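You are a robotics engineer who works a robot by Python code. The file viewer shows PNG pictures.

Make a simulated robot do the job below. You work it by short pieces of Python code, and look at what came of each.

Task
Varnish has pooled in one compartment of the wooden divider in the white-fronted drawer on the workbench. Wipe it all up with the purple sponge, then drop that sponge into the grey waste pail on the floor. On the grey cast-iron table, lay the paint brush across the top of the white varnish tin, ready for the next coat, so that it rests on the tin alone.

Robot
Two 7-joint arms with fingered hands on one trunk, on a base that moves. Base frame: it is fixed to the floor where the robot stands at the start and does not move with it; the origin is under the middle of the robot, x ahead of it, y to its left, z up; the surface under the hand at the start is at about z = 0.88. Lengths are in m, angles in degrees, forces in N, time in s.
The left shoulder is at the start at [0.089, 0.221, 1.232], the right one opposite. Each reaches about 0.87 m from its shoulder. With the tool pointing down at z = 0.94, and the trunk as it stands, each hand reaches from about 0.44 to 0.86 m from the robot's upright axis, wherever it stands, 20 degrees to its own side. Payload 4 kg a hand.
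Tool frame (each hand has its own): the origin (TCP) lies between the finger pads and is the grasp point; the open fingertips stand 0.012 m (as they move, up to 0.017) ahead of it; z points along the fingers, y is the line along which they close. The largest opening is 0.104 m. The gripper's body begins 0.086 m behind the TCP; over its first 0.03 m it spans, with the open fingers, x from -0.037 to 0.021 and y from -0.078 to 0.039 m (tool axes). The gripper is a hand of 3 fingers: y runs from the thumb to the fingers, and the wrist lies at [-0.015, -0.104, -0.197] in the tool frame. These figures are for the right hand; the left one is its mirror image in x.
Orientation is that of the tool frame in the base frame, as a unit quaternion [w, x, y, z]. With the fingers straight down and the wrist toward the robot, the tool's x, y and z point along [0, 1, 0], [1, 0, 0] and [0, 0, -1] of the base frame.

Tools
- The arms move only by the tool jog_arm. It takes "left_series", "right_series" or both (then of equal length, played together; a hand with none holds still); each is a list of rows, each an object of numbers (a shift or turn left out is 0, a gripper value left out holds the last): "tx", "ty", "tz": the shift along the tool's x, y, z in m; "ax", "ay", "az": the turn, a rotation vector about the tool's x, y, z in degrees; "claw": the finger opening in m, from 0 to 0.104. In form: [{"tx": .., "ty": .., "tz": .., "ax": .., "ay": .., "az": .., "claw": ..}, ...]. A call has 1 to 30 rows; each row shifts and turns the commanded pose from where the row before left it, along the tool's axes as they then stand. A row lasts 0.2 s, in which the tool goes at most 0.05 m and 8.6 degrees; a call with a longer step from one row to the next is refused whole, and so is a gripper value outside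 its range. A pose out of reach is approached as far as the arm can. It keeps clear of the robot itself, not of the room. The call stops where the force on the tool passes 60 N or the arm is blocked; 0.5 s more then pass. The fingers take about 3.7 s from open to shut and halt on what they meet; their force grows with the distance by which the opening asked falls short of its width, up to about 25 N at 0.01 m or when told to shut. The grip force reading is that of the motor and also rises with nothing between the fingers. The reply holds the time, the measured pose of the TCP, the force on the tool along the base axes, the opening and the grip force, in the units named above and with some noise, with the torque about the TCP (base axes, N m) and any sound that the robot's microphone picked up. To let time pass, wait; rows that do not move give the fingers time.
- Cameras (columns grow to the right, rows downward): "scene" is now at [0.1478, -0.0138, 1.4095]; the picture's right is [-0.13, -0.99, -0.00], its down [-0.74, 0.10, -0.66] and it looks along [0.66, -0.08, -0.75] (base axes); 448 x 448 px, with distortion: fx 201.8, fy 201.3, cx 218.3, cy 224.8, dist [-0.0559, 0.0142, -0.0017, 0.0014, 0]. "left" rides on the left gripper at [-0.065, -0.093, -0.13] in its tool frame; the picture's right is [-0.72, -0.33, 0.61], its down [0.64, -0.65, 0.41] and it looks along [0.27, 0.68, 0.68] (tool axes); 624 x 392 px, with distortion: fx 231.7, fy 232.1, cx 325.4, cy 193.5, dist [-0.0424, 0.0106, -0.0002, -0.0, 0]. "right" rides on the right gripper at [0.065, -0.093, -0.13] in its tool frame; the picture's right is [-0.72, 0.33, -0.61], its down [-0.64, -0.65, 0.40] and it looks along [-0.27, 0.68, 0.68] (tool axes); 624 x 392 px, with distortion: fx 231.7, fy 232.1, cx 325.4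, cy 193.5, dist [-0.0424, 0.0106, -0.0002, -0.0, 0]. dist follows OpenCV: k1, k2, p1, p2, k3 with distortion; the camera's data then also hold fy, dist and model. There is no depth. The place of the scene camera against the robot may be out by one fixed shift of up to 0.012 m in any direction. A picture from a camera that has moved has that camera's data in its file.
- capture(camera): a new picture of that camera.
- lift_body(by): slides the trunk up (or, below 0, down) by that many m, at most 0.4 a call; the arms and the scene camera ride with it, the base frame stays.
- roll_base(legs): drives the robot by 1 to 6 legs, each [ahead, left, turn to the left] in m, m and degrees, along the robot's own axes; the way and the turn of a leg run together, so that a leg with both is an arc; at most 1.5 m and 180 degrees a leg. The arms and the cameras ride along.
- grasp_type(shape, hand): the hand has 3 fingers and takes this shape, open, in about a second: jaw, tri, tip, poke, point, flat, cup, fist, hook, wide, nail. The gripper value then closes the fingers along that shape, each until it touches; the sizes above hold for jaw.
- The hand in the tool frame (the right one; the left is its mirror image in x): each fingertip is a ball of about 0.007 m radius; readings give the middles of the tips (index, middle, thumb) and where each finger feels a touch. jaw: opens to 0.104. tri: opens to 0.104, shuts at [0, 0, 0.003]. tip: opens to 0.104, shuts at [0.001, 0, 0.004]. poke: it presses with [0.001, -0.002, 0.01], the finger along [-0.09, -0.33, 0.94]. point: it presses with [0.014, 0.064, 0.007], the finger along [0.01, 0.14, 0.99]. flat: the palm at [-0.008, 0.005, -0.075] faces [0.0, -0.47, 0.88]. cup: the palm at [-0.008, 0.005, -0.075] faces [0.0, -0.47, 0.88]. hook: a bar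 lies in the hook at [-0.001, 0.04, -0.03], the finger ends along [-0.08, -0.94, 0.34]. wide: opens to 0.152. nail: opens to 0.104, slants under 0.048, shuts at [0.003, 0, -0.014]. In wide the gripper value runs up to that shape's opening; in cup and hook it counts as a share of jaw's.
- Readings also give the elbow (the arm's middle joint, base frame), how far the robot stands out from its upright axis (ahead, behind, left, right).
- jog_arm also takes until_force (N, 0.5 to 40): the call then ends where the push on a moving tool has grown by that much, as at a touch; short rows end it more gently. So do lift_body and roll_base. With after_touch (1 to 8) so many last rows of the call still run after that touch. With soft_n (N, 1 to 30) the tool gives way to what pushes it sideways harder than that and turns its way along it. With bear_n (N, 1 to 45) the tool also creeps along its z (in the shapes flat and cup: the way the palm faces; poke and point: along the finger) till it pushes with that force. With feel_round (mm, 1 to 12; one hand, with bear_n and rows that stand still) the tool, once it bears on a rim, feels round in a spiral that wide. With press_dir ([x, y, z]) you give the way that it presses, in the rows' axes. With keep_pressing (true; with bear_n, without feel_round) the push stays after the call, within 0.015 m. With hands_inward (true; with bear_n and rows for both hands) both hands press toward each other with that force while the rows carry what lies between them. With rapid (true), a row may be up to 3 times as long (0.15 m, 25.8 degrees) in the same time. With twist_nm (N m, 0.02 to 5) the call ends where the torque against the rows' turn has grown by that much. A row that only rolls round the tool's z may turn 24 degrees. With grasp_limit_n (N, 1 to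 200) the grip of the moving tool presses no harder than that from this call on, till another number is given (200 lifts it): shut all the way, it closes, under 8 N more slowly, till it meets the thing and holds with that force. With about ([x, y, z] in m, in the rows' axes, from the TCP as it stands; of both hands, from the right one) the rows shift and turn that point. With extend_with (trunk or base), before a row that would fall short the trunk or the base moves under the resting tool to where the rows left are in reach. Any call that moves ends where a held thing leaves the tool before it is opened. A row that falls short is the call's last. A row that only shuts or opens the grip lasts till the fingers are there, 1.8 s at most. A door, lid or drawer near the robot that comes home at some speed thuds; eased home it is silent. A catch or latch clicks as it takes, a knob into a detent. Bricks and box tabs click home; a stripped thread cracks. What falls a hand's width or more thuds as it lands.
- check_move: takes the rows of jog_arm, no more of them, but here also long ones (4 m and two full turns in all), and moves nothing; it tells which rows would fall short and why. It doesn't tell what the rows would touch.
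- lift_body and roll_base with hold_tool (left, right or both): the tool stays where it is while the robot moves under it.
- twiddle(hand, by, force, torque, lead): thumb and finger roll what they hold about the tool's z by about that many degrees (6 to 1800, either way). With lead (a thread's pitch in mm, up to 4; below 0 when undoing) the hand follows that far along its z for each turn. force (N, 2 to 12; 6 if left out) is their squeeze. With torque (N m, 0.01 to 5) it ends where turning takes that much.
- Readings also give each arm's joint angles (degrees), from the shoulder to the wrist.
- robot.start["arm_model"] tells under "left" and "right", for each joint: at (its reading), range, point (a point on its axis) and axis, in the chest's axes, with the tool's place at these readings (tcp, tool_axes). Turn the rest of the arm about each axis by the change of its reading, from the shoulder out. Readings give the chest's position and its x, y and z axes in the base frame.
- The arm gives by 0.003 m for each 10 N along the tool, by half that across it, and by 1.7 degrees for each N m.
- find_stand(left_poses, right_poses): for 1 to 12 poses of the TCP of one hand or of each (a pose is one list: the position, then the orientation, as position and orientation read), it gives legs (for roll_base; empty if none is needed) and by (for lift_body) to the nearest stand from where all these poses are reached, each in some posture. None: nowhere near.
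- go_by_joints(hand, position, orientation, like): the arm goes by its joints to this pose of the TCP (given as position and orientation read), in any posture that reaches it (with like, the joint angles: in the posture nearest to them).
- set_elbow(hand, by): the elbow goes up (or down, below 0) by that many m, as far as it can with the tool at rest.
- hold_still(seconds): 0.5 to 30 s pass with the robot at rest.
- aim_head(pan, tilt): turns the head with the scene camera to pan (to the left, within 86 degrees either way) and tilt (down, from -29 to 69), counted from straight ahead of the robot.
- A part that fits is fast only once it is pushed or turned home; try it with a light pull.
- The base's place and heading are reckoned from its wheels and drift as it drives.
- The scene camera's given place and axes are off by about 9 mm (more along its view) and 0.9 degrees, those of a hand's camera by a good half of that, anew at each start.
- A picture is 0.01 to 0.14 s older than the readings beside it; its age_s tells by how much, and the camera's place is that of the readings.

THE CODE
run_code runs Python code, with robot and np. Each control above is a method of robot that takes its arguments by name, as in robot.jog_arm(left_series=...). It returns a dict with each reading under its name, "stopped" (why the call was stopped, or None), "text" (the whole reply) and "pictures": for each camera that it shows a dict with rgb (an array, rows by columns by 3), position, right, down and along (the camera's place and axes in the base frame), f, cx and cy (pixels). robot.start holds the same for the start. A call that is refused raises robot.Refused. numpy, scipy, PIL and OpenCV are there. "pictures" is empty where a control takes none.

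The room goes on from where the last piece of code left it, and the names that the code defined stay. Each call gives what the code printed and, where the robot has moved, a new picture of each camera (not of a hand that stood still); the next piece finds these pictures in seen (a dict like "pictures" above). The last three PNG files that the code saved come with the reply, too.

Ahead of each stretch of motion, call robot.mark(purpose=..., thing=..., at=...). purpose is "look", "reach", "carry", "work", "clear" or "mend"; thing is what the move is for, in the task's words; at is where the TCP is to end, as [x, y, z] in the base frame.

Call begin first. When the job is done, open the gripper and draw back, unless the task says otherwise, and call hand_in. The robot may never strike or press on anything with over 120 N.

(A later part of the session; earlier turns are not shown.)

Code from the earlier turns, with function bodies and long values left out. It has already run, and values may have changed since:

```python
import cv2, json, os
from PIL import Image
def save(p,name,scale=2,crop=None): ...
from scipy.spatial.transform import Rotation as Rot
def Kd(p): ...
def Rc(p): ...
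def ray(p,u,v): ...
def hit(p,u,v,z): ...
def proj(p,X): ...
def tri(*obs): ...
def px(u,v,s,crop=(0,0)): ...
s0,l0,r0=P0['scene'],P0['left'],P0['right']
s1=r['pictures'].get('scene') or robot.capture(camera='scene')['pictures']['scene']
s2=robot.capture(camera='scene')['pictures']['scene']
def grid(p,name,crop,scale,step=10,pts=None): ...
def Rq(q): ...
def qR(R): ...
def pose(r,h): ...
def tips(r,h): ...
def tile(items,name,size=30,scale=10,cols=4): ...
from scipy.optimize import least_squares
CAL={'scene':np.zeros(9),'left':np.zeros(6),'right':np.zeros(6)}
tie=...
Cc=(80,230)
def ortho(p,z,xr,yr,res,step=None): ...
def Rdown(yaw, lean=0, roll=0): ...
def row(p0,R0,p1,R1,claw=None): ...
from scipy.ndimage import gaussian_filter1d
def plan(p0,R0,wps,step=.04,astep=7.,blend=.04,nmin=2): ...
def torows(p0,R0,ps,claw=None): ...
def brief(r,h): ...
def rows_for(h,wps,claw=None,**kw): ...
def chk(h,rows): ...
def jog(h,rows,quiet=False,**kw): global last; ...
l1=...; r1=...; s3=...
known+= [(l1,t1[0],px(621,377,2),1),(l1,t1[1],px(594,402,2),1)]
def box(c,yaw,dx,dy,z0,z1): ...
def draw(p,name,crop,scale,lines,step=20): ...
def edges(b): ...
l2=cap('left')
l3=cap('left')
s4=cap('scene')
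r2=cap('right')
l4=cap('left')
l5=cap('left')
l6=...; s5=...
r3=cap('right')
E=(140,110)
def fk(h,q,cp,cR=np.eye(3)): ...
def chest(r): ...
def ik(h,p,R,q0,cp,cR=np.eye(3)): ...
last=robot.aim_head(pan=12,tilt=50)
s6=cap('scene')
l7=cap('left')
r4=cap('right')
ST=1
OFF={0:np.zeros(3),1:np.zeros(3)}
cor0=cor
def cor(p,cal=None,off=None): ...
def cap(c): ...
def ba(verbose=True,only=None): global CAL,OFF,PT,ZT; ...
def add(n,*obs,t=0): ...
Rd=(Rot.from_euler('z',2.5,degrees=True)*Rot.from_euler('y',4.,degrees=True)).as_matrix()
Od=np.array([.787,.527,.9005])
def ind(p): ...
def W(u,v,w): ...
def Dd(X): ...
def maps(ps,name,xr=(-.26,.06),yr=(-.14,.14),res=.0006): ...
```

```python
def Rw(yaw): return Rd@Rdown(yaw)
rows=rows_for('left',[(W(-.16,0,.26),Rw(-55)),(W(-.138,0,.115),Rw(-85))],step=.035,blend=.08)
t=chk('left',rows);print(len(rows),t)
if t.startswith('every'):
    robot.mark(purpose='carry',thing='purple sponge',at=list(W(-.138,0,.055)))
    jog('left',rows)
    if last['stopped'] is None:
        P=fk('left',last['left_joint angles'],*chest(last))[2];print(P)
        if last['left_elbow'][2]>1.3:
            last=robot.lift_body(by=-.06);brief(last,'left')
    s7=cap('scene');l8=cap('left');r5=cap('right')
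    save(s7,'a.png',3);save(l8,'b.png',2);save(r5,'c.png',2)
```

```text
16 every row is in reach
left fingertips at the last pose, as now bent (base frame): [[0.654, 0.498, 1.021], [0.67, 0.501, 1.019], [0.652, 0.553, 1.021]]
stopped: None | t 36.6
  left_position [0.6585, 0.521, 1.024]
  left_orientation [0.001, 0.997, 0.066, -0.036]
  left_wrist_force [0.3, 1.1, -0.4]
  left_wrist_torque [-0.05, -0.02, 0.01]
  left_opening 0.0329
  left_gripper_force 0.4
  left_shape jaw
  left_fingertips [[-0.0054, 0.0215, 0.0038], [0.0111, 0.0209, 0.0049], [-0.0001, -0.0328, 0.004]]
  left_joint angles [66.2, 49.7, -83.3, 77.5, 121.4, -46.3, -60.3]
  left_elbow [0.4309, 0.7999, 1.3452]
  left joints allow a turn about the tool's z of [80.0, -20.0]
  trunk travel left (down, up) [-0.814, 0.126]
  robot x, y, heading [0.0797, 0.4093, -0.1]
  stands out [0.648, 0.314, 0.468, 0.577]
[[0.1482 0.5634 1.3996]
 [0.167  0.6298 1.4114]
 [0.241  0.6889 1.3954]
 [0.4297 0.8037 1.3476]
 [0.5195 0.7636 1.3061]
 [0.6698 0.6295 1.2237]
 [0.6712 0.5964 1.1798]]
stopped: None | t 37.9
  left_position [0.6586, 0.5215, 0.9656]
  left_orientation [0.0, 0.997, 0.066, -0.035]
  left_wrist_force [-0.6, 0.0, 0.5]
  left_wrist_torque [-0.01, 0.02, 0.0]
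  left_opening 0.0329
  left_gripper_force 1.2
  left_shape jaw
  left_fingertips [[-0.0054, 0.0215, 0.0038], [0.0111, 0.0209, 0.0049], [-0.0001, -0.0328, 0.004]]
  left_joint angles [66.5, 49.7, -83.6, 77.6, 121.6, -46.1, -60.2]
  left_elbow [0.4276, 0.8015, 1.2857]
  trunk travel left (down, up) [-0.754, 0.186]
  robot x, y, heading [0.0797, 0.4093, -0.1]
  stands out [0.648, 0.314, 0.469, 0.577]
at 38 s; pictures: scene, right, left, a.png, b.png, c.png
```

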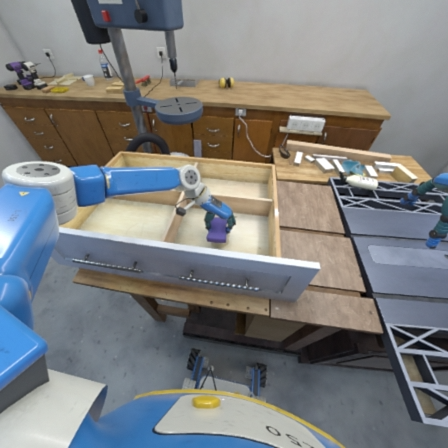

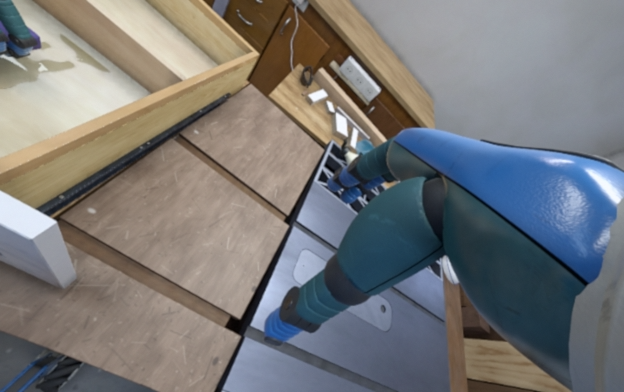

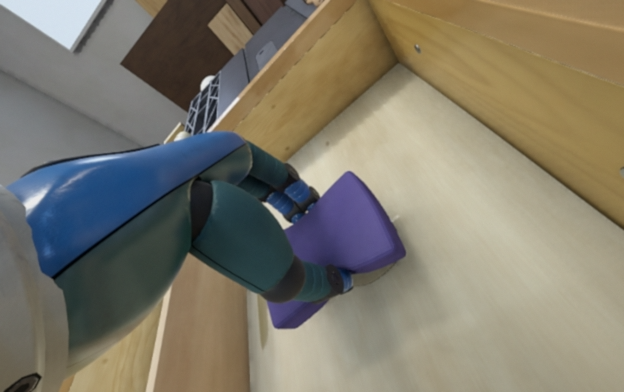

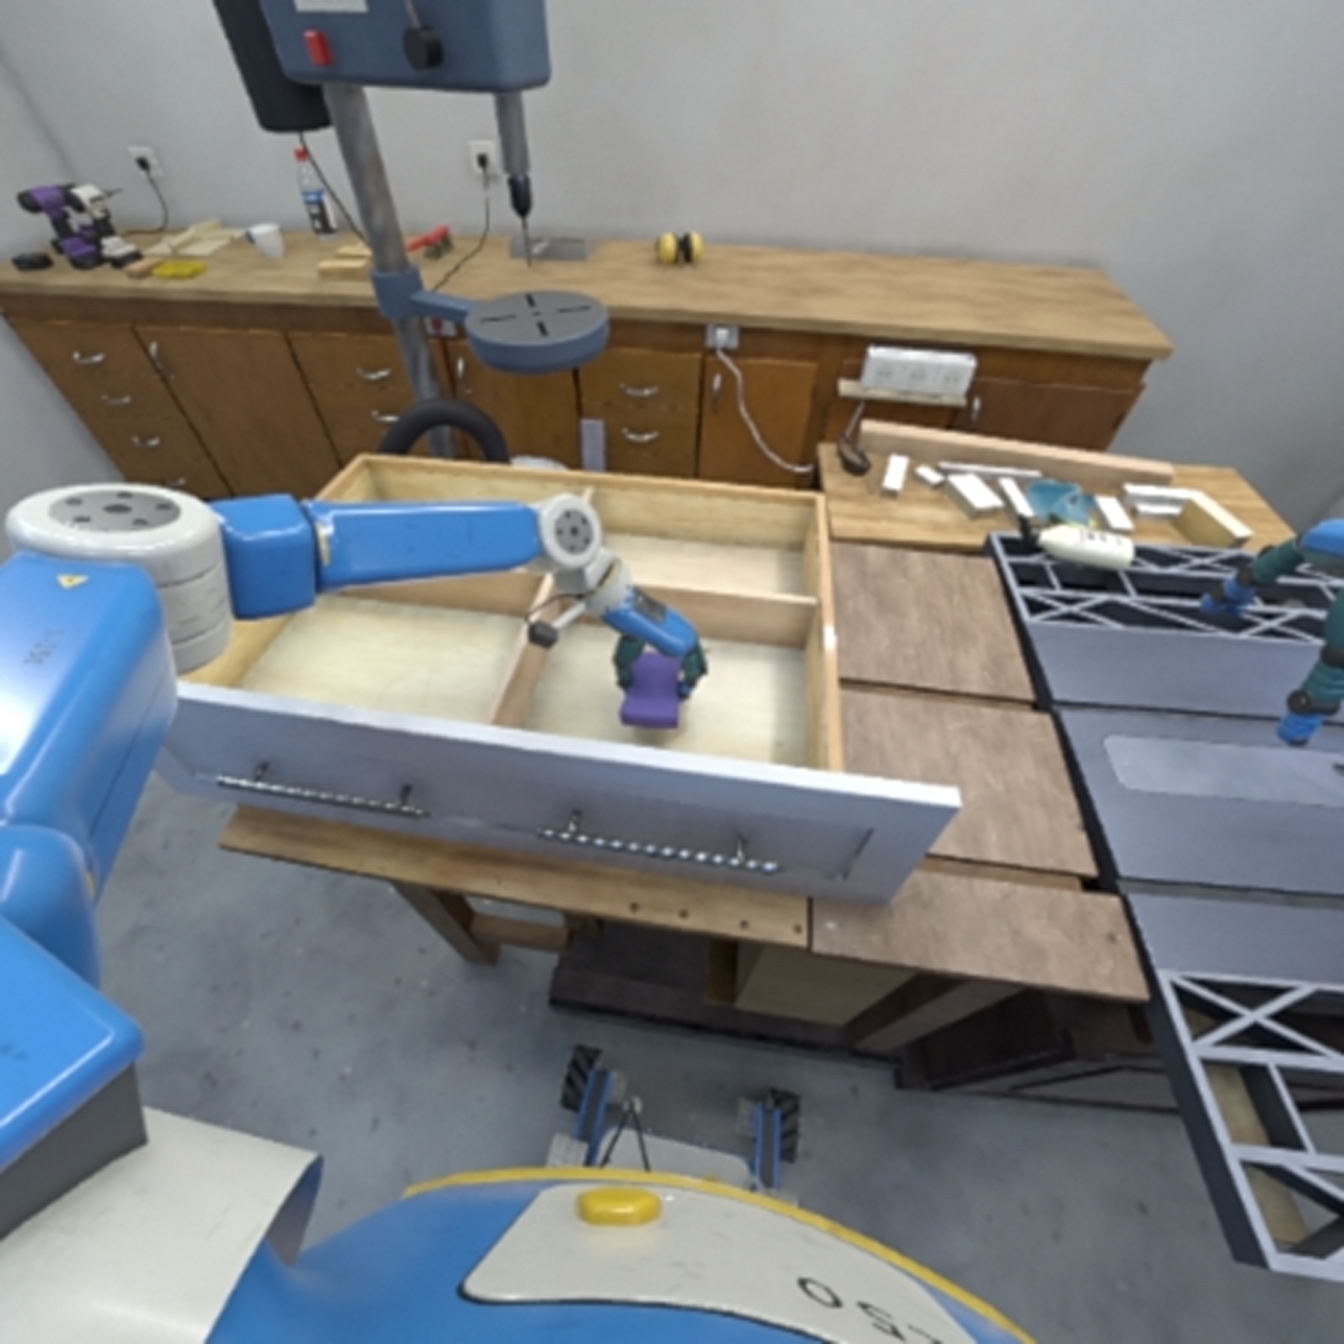

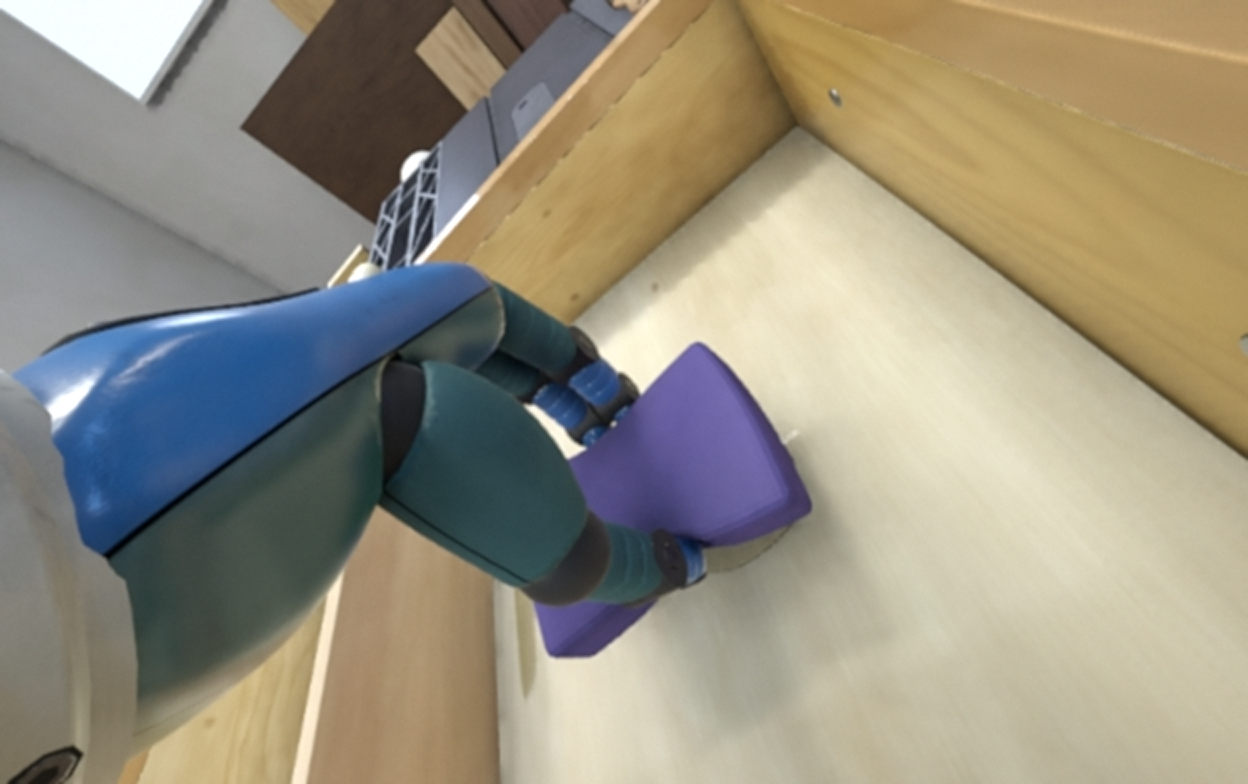

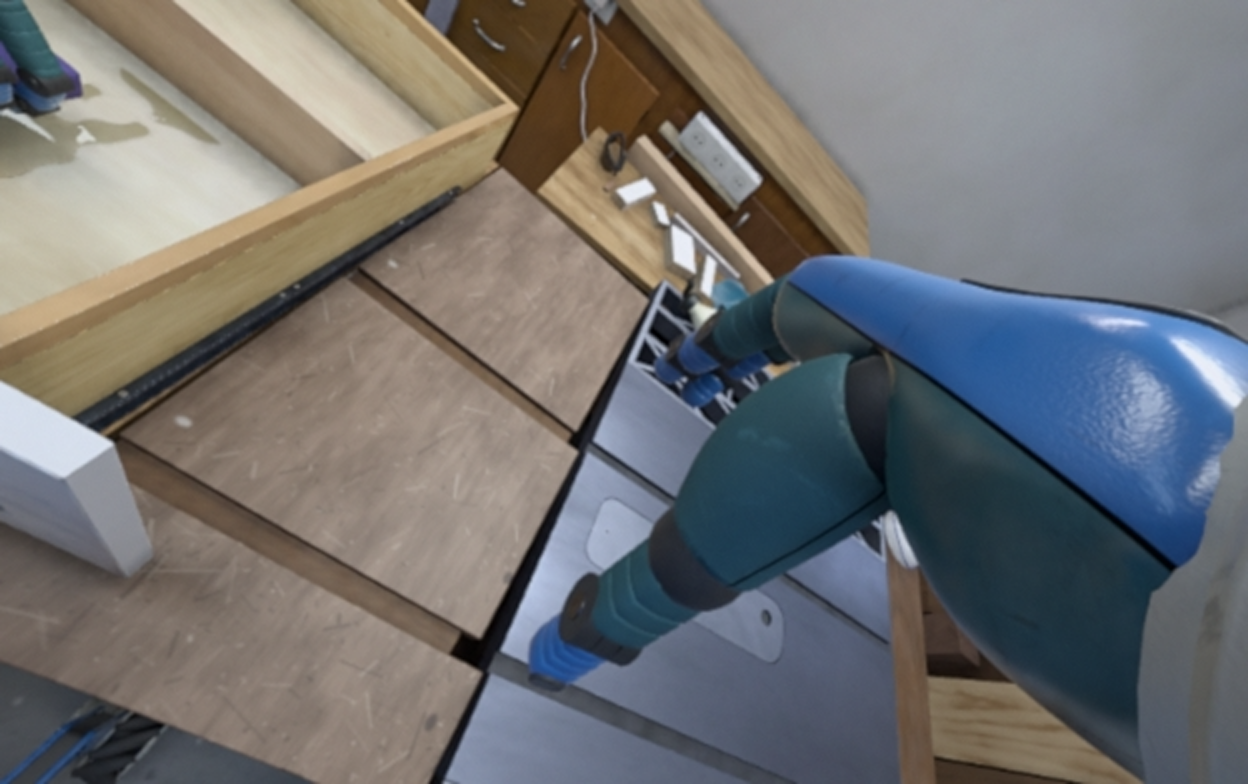

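```python
robot.mark(purpose='work',thing='varnish in the drawer compartment',at=list(W(-.138,-.003,.012)))
p,R=pose(last,'left')
ps=[(W(-.138,-.003,w),Rw(-85)) for w in(.045,.033,.024,.020,.018,.016,.014,.012,.010,.008,.006,.004)]
jog('left',torows(p,R,ps),until_force=2.5)
print(Dd(last['left_position']))
s8=cap('scene');l9=cap('left');r6=cap('right')
grid(s8,'a.png',(160,180,280,280),8);grid(l9,'b.png',(220,130,480,392),4,20);grid(r6,'c.png',(0,0,200,150),6)
```

```text
stopped: stopped in row 6 (left hand): the force on the tool changed by as much as was asked; the commanded pose now lies on the row's line, as far along as the tool got | t 40.2
  left_position [0.6497, 0.5169, 0.9318]
  left_orientation [0.0, 0.997, 0.066, -0.035]
  left_wrist_force [-0.3, 1.0, 1.3]
  left_wrist_torque [0.03, 0.03, 0.01]
  left_opening 0.033
  left_gripper_force 0.9
  left_shape jaw
  left_fingertips [[-0.0054, 0.0215, 0.0038], [0.0111, 0.0209, 0.0049], [-0.0001, -0.0328, 0.004]]
  left_joint angles [63.0, 47.5, -83.4, 75.7, 120.0, -44.2, -61.8]
  left_elbow [0.4292, 0.7949, 1.2678]
  left joints allow a turn about the tool's z of [70.0, -20.0]
  trunk travel left (down, up) [-0.754, 0.186]
  robot x, y, heading [0.0797, 0.4093, -0.1]
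  stands out [0.64, 0.314, 0.463, 0.577]
  stopped in row 6 (left hand) the force on the tool changed by as much as was asked; the commanded pose now lies on the row's line, as far along as the tool got
[-0.1395 -0.0041  0.0216]
at 40 s; pictures: scene, left, a.png, b.png, c.png
```

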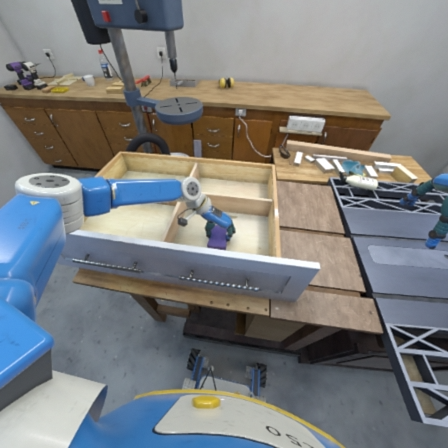

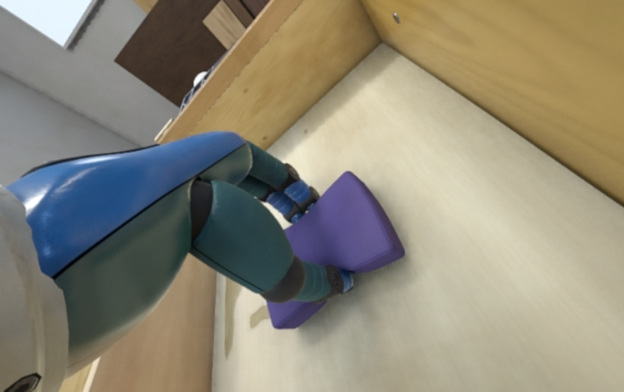

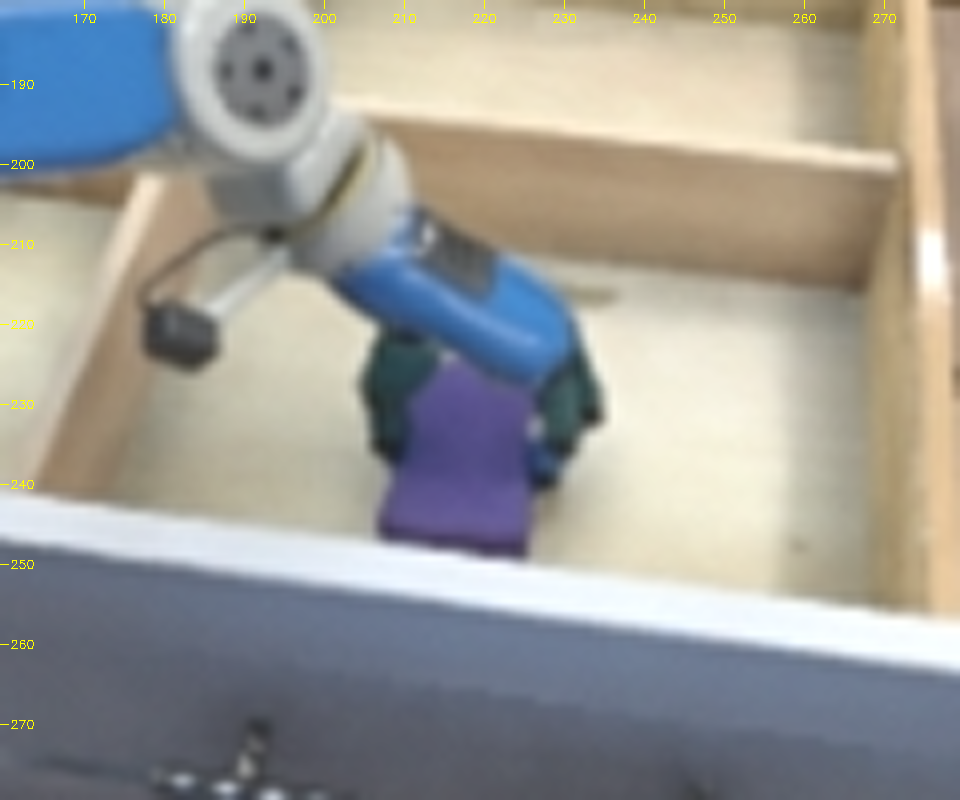

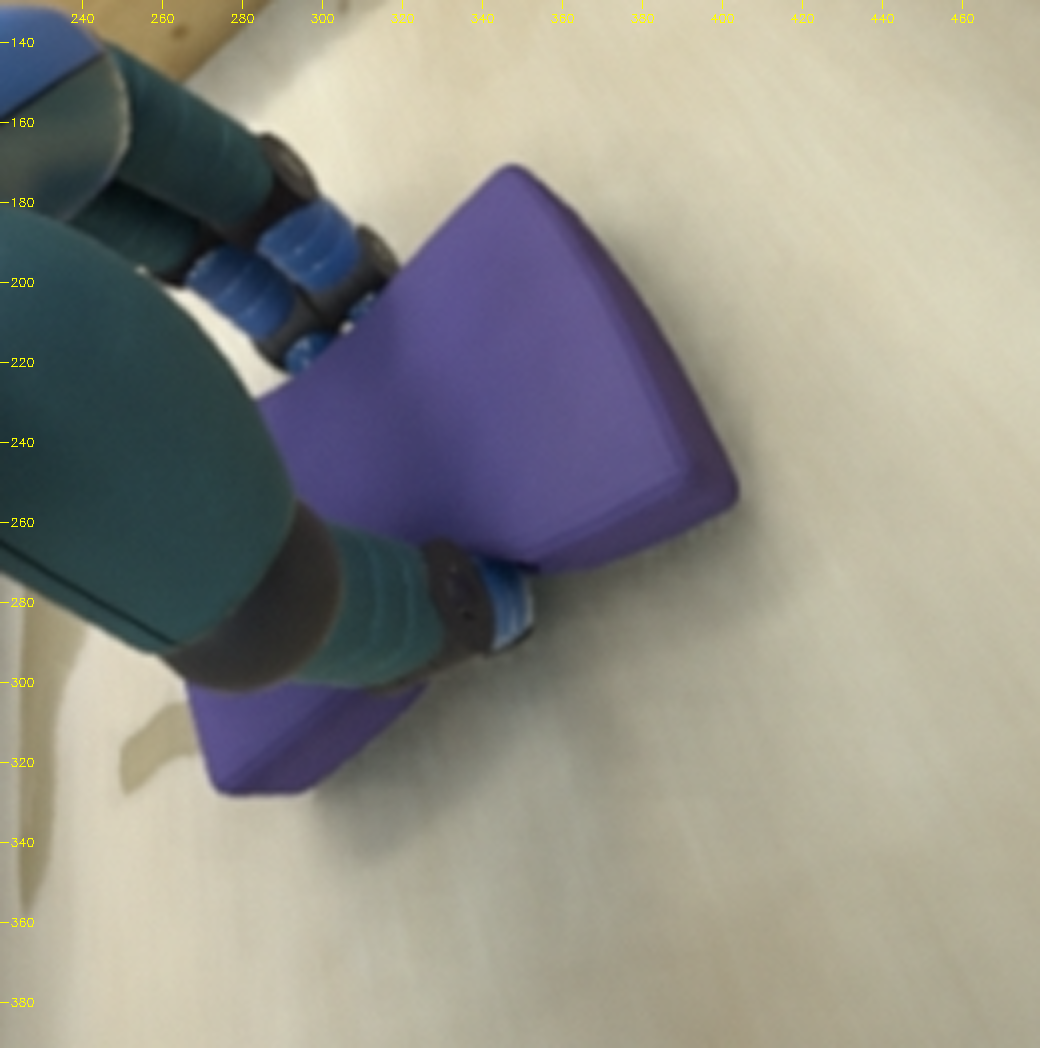

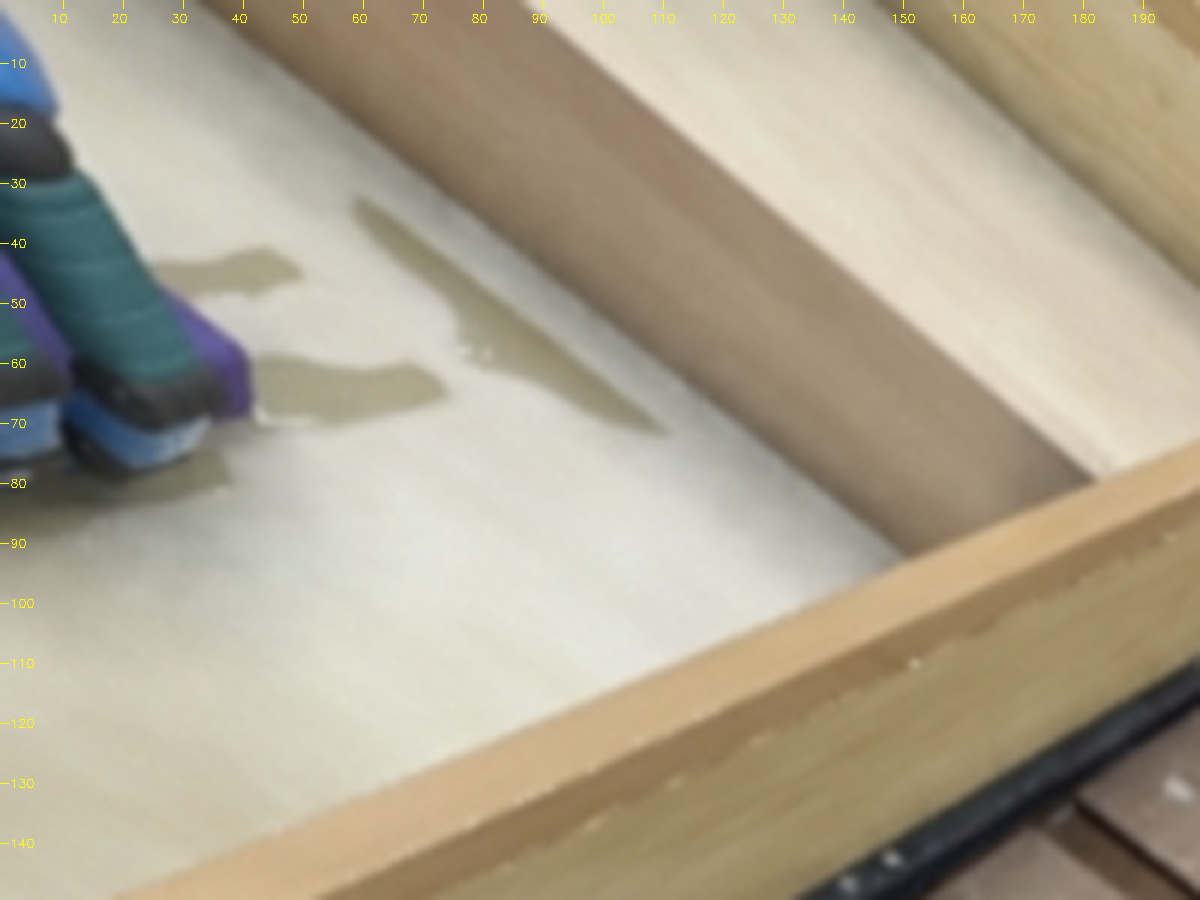

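```python
def wipe(pts,force=3.,**kw):
    p,R=pose(last,'left');w=Dd(p)[2]
    ps=[(W(u,v,w),Rw(y)) for u,v,y in pts]
    rows=torows(p,R,ps);t=chk('left',rows)
    if not t.startswith('every'): print(t);return
    robot.mark(purpose='work',thing='varnish in the drawer compartment',at=list(ps[-1][0]))
    jog('left',rows,bear_n=force,**kw);print(Dd(last['left_position']))
def look():
    global sN,lN,rN
    sN=cap('scene');lN=cap('left');rN=cap('right')
    grid(sN,'a.png',(160,180,280,280),8);save(lN,'b.png',2);grid(rN,'c.png',(0,0,200,150),6)
n=28;tt=np.arange(1,n+1)/n
pts=[(-.1395+.035*t**2,-.004-.03*np.sin(2*np.pi*1.75*t),-85) for t in tt]
wipe(pts);look()
```

```text
stopped: None | t 46.3
  left_position [0.6841, 0.5488, 0.9278]
  left_orientation [0.001, 0.997, 0.066, -0.035]
  left_wrist_force [-0.5, -1.5, 1.9]
  left_wrist_torque [-0.03, -0.01, -0.01]
  left_opening 0.0353
  left_gripper_force 5.1
  left_shape jaw
  left_fingertips [[-0.0062, 0.0204, 0.0045], [0.0107, 0.0213, 0.0038], [0.0005, -0.0316, 0.0023]]
  left_touch [None, [0.0095, 0.0188, 0.012], None]
  left_joint angles [59.7, 44.2, -75.4, 63.8, 119.6, -52.9, -69.4]
  left_elbow [0.4254, 0.7843, 1.2484]
  left joints allow a turn about the tool's z of [40.0, -30.0]
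  trunk travel left (down, up) [-0.754, 0.186]
  robot x, y, heading [0.0797, 0.4093, -0.1]
  stands out [0.669, 0.314, 0.445, 0.577]
[-0.1035  0.0263  0.0201]
at 46 s; pictures: scene, left, a.png, b.png, c.png
```

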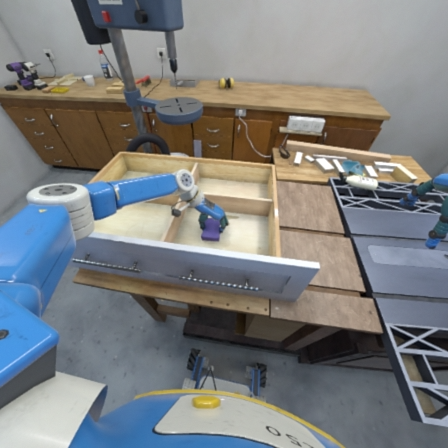

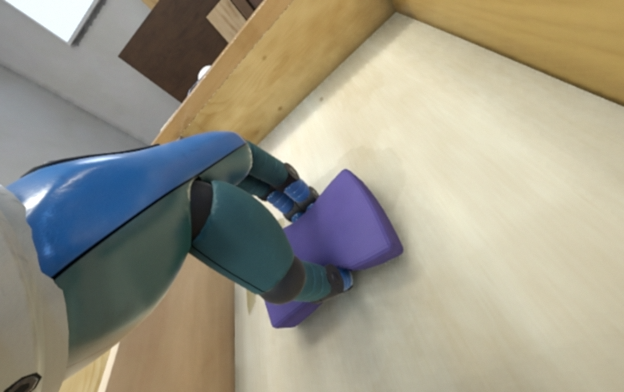

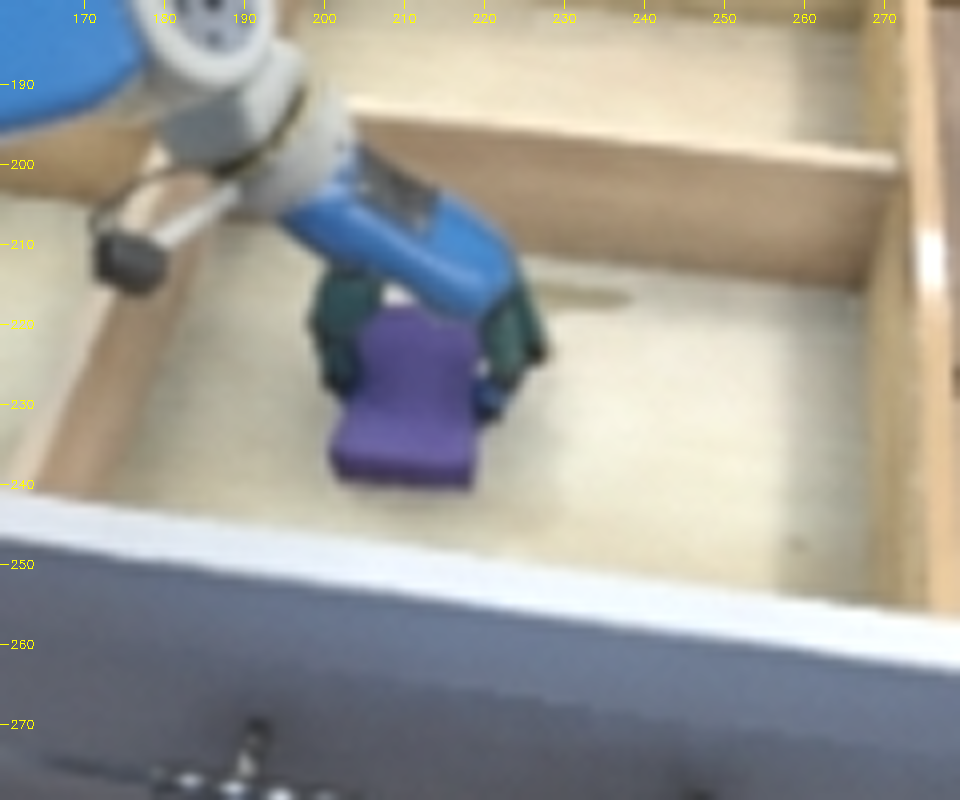

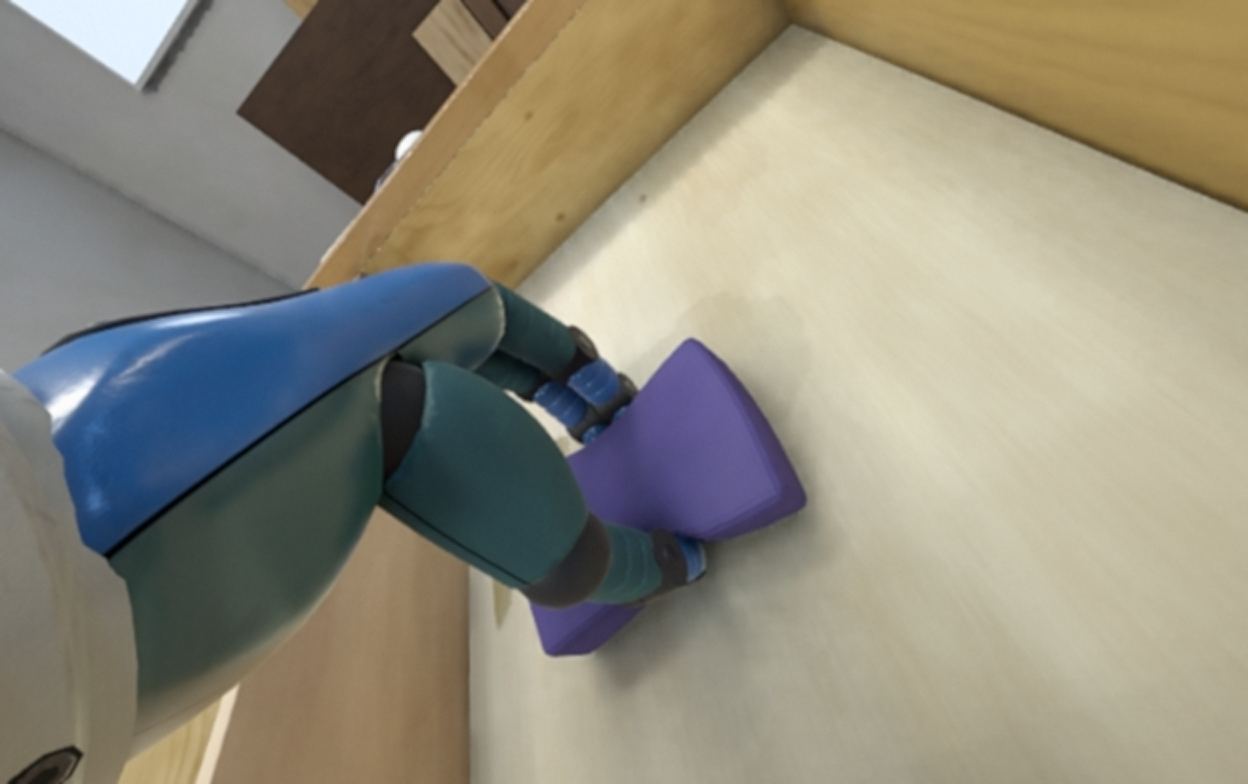

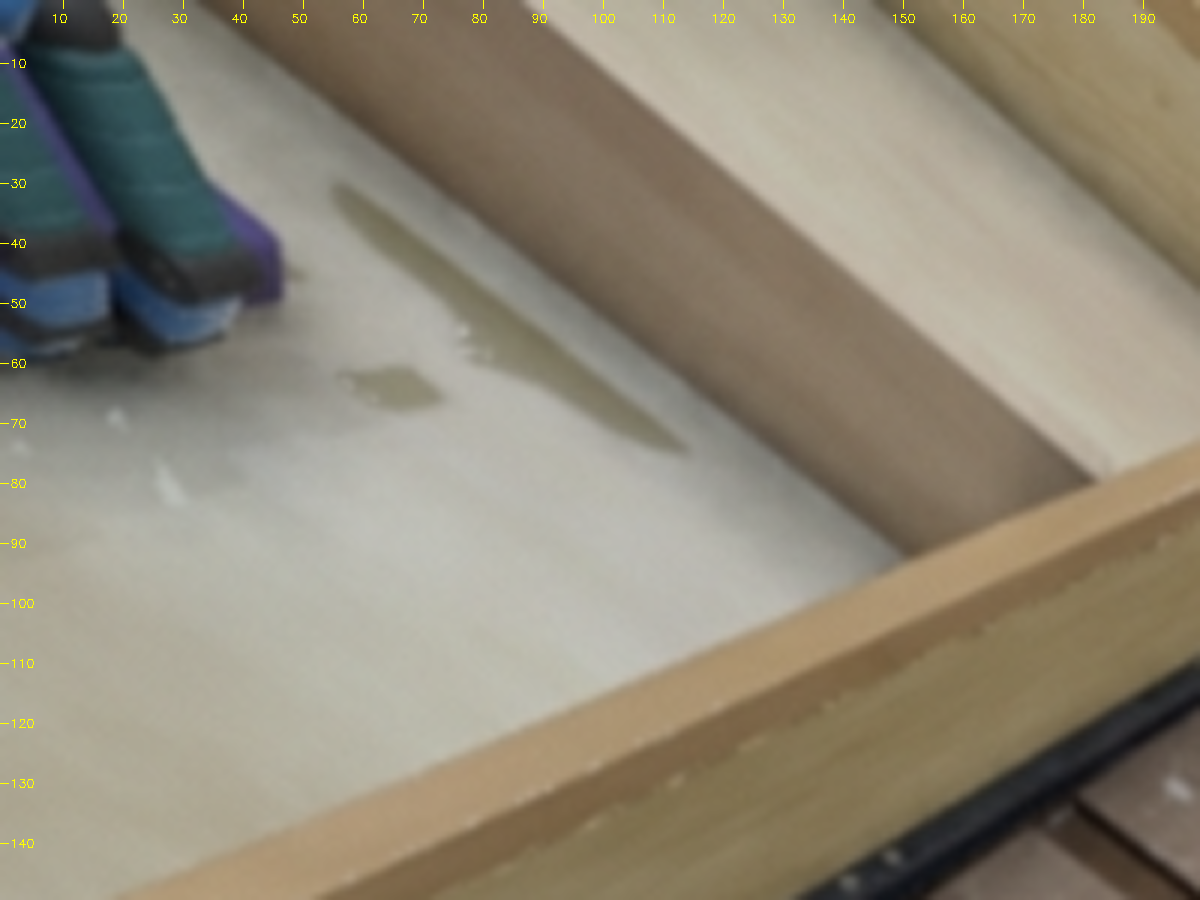

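```python
l10,s9,r7=lN,sN,rN
print(Dd(tri((cor(l8),*px(797,126,2)),(cor(l9),382.5,42),(cor(l10),*px(791,24,2)))[0]))
x=tri((cor(l8),*px(655,287,2)),(cor(l10),*px(643,198,2)),(cor(s9),*px(797,545,8,(160,180))),(cor(l7),*px(799,382,2)));print(Dd(x[0]),x[1])
x=tri((cor(l10),*px(499,629,2)),(cor(r7),*px(331,182,6)));print(Dd(x[0]),x[1])
x=tri((cor(s9),*px(635,298,8,(160,180))),(cor(r7),*px(692,455,6)));print(Dd(x[0]),x[1])
maps([l9,l10,r7,s9],'a.png')
```

```text
[-0.2698 -0.1849  0.0059]
[-0.1485 -0.1444  0.0098] [0.0027, 0.0021, 0.0021, 0.0025]
[-0.0071  0.0436  0.0123] [0.0007, 0.0007]
[-0.0029 -0.0587  0.0063] [0.0009, 0.0009]
at 46 s; pictures: a.png
```

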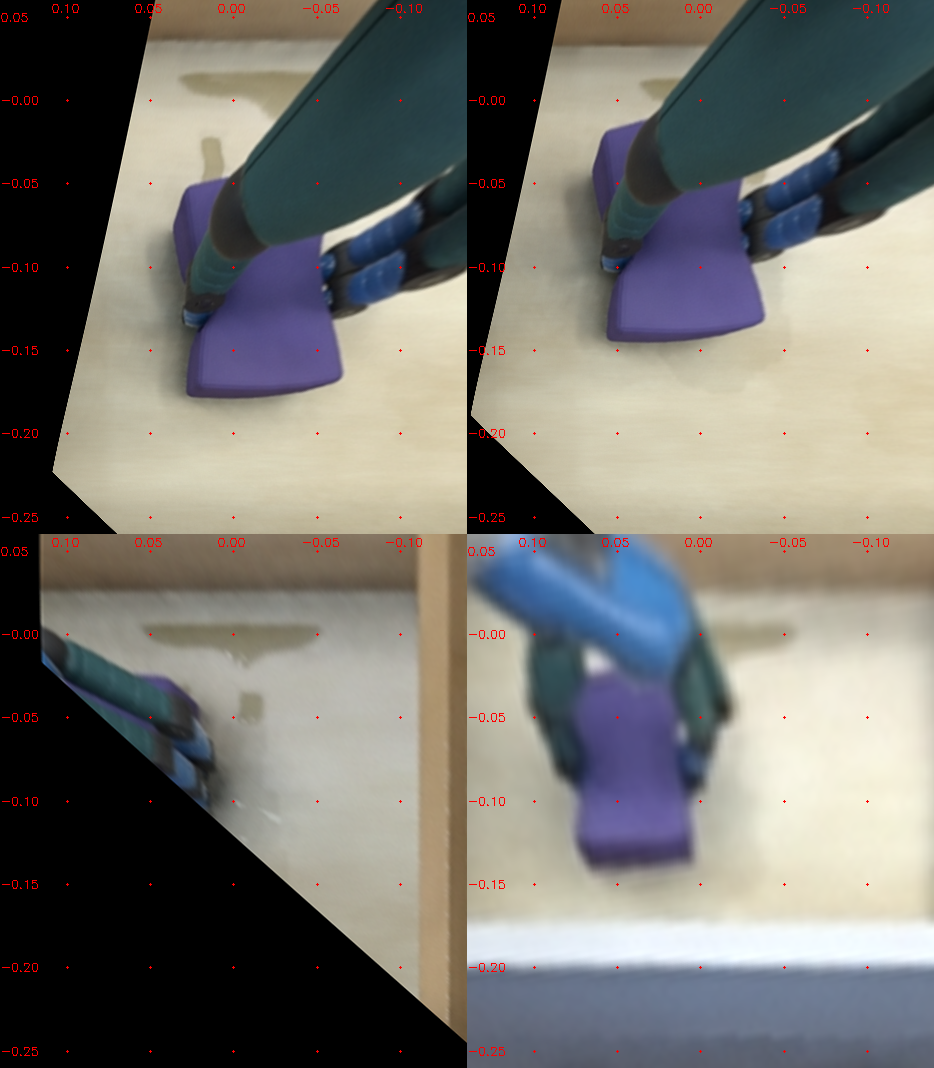

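```python
Od=W(0,0,.008)
def Rw(yaw): return Rd@Rdown(yaw,lean=2)
def curve(keys,step=.011,sm=.006):
    K=np.array(keys,float);s=np.r_[0,np.cumsum(np.linalg.norm(np.diff(K[:,:2],axis=0),axis=1))]
    N=600;ss=np.linspace(0,s[-1],N);X=np.stack([np.interp(ss,s,K[:,k]) for k in range(3)],1)
    E_=np.vstack([2*X[0]-X[:0:-1],X,2*X[-1]-X[-2::-1]]);X=gaussian_filter1d(E_,sm/s[-1]*N,axis=0)[N-1:2*N-1]
    n=int(np.ceil(s[-1]/step));return [tuple(X[int(round(i/n*(N-1)))]) for i in range(1,n+1)]
u,v,_=Dd(last['left_position'])
pts=curve([(u,v,-85),(-.039,.042,-77),(-.038,-.068,-77),(-.038,.045,-77)],step=.0102)
print(len(pts), (Rw(-77)@[0,1,0]), Rd@Rdown(-77)@[0,1,0])
wipe(pts,2.5);look()
```

```text
29 [ 0.269  -0.963   0.0191] [ 0.2667 -0.9637 -0.0157]
stopped: None | t 52.6
  left_position [0.7495, 0.5707, 0.9237]
  left_orientation [0.01, 0.99, 0.134, -0.034]
  left_wrist_force [-0.3, -1.1, 2.9]
  left_wrist_torque [0.07, 0.03, 0.01]
  left_opening 0.0315
  left_gripper_force 0.7
  left_shape jaw
  left_fingertips [[-0.0062, 0.0204, 0.0045], [0.0112, 0.0203, 0.005], [0.0005, -0.0316, 0.0023]]
  left_touch [None, None, [-0.0042, -0.0361, 0.0128]]
  left_joint angles [60.3, 32.8, -65.3, 37.8, 117.2, -60.3, -75.6]
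  left_elbow [0.4489, 0.7283, 1.2292]
  left joints allow a turn about the tool's z of [0.0, -30.0]
  trunk travel left (down, up) [-0.754, 0.186]
  robot x, y, heading [0.0797, 0.4093, -0.1]
  stands out [0.716, 0.314, 0.385, 0.578]
[-0.0371  0.0453  0.0127]
at 53 s; pictures: scene, left, a.png, b.png, c.png
```

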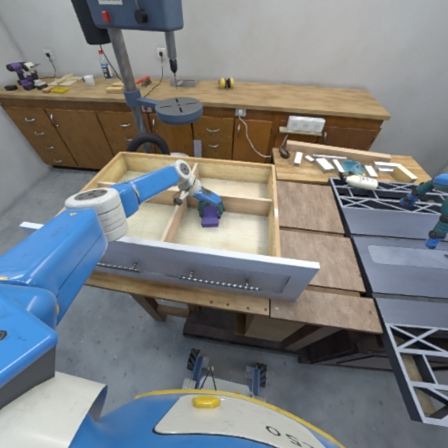

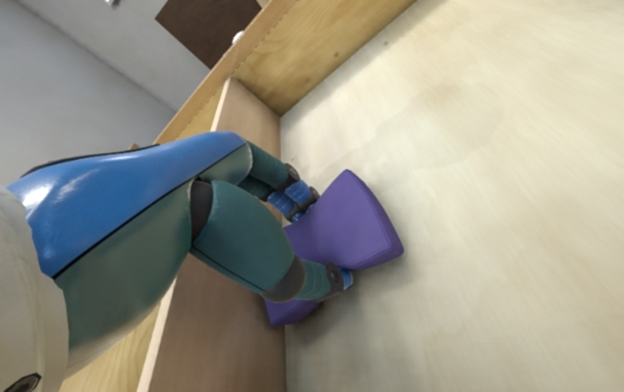

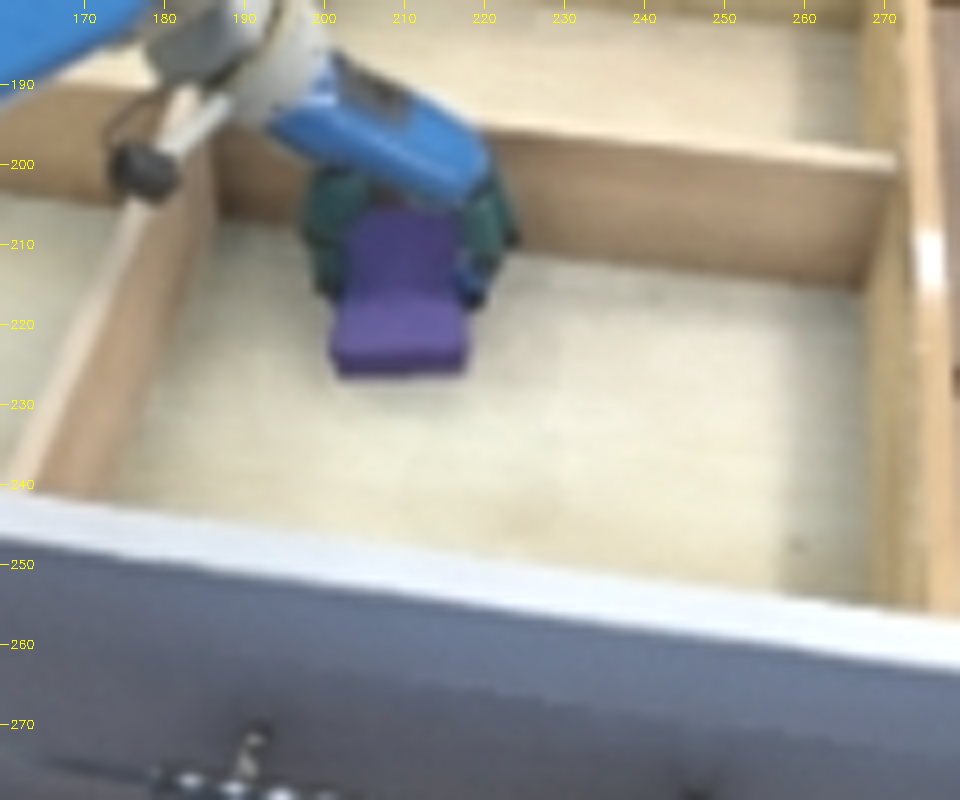

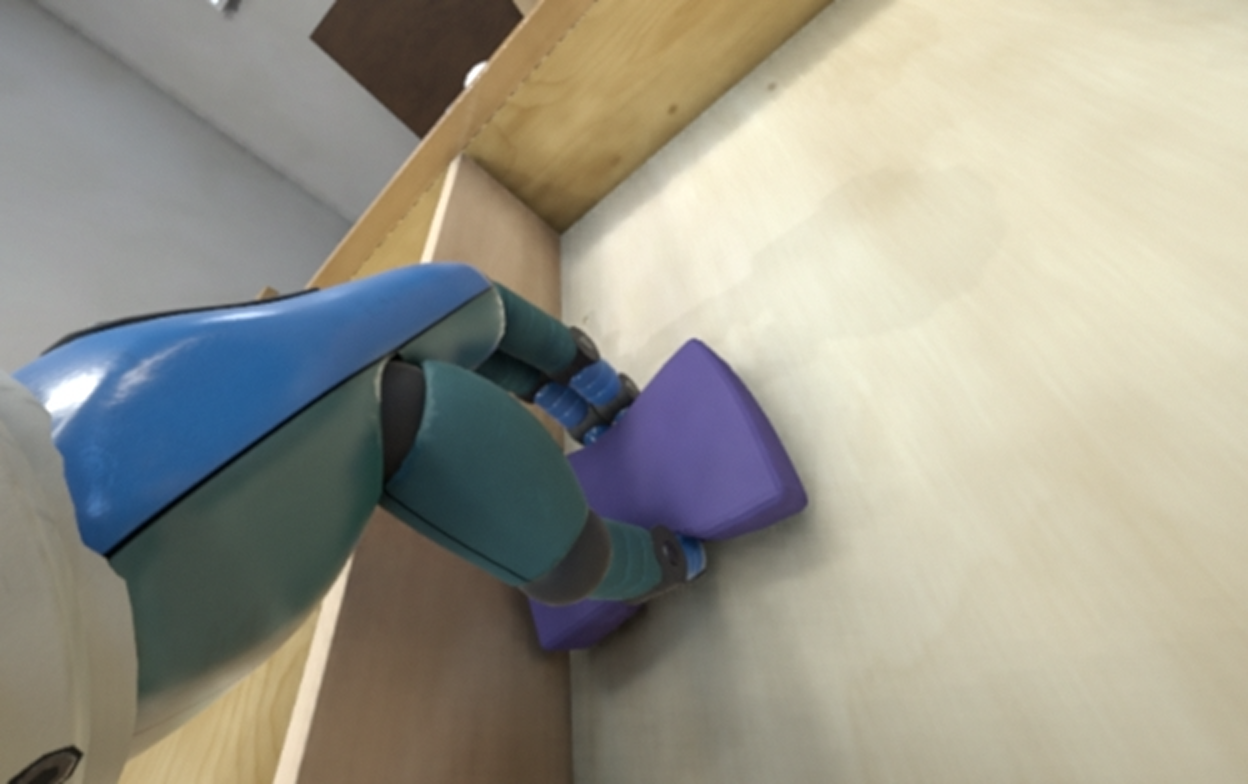

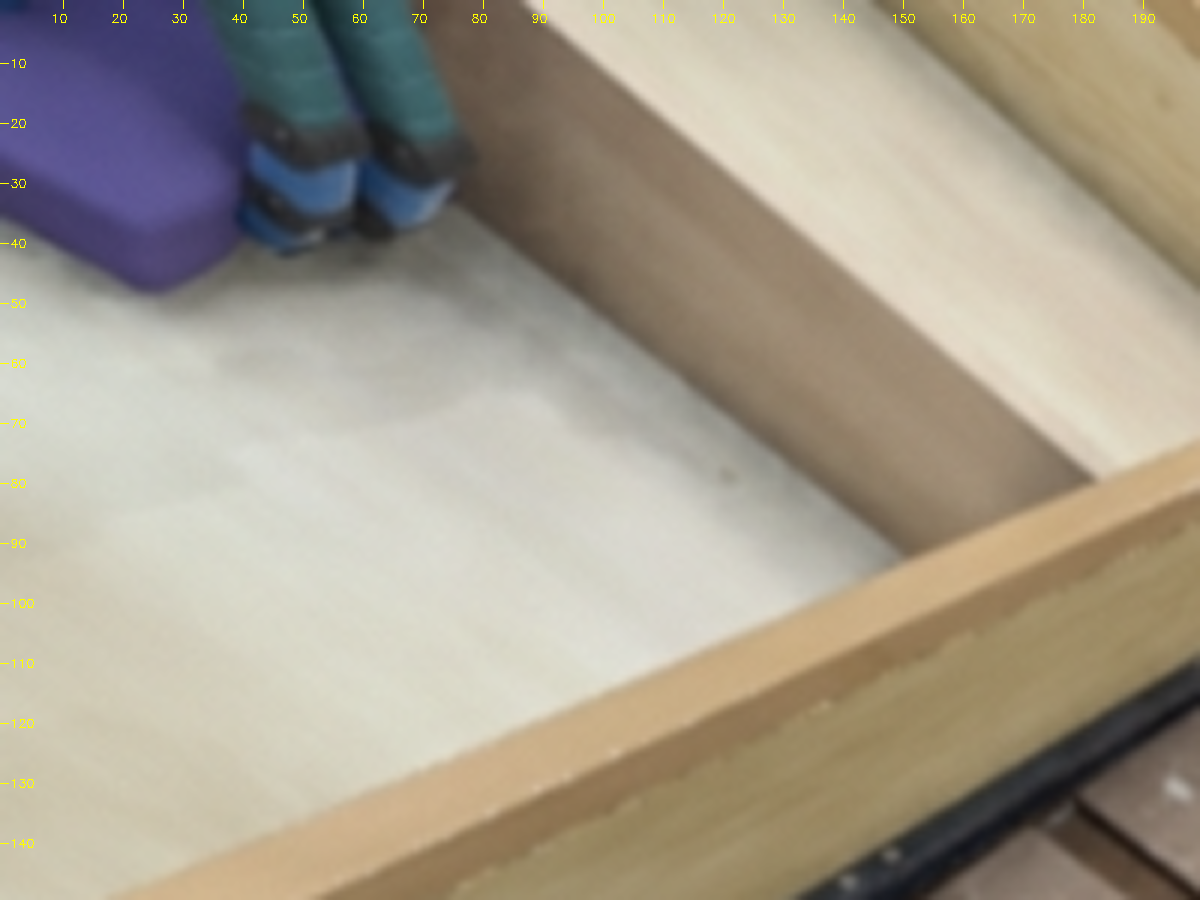

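```python
def capn(c,n=5):
    ps=[cap(c) for _ in range(n)];p=dict(ps[-1]);p['rgb']=np.mean([q['rgb'] for q in ps],0).round().astype('u1');return p
l11,r8,s10=capn('left'),capn('right'),capn('scene')
print('drop',Dd(tri((cor(r8),*px(727,476,6)),(cor(l11),*px(586,320,2)))[0]))
def enh(ps,name,xr=(-.22,.04),yr=(-.13,.12),res=.0005):
    T=[]
    for p in ps:
        im=ortho(ind(p),0,xr,yr,res,.05).astype('f4');m=cv2.medianBlur(im.astype('u1'),151).astype('f4')
        T.append(np.clip((im-m)*6+150,0,255).astype('u1'))
    Image.fromarray(np.hstack(T)).save(name)
enh([l11,r8,s10],'a.png');maps([l11,r8,s10],'b.png',(-.22,.04),(-.13,.12),.0005)
```

```text
drop [-0.0023 -0.0709  0.0032]
at 53 s; pictures: a.png, b.png
```

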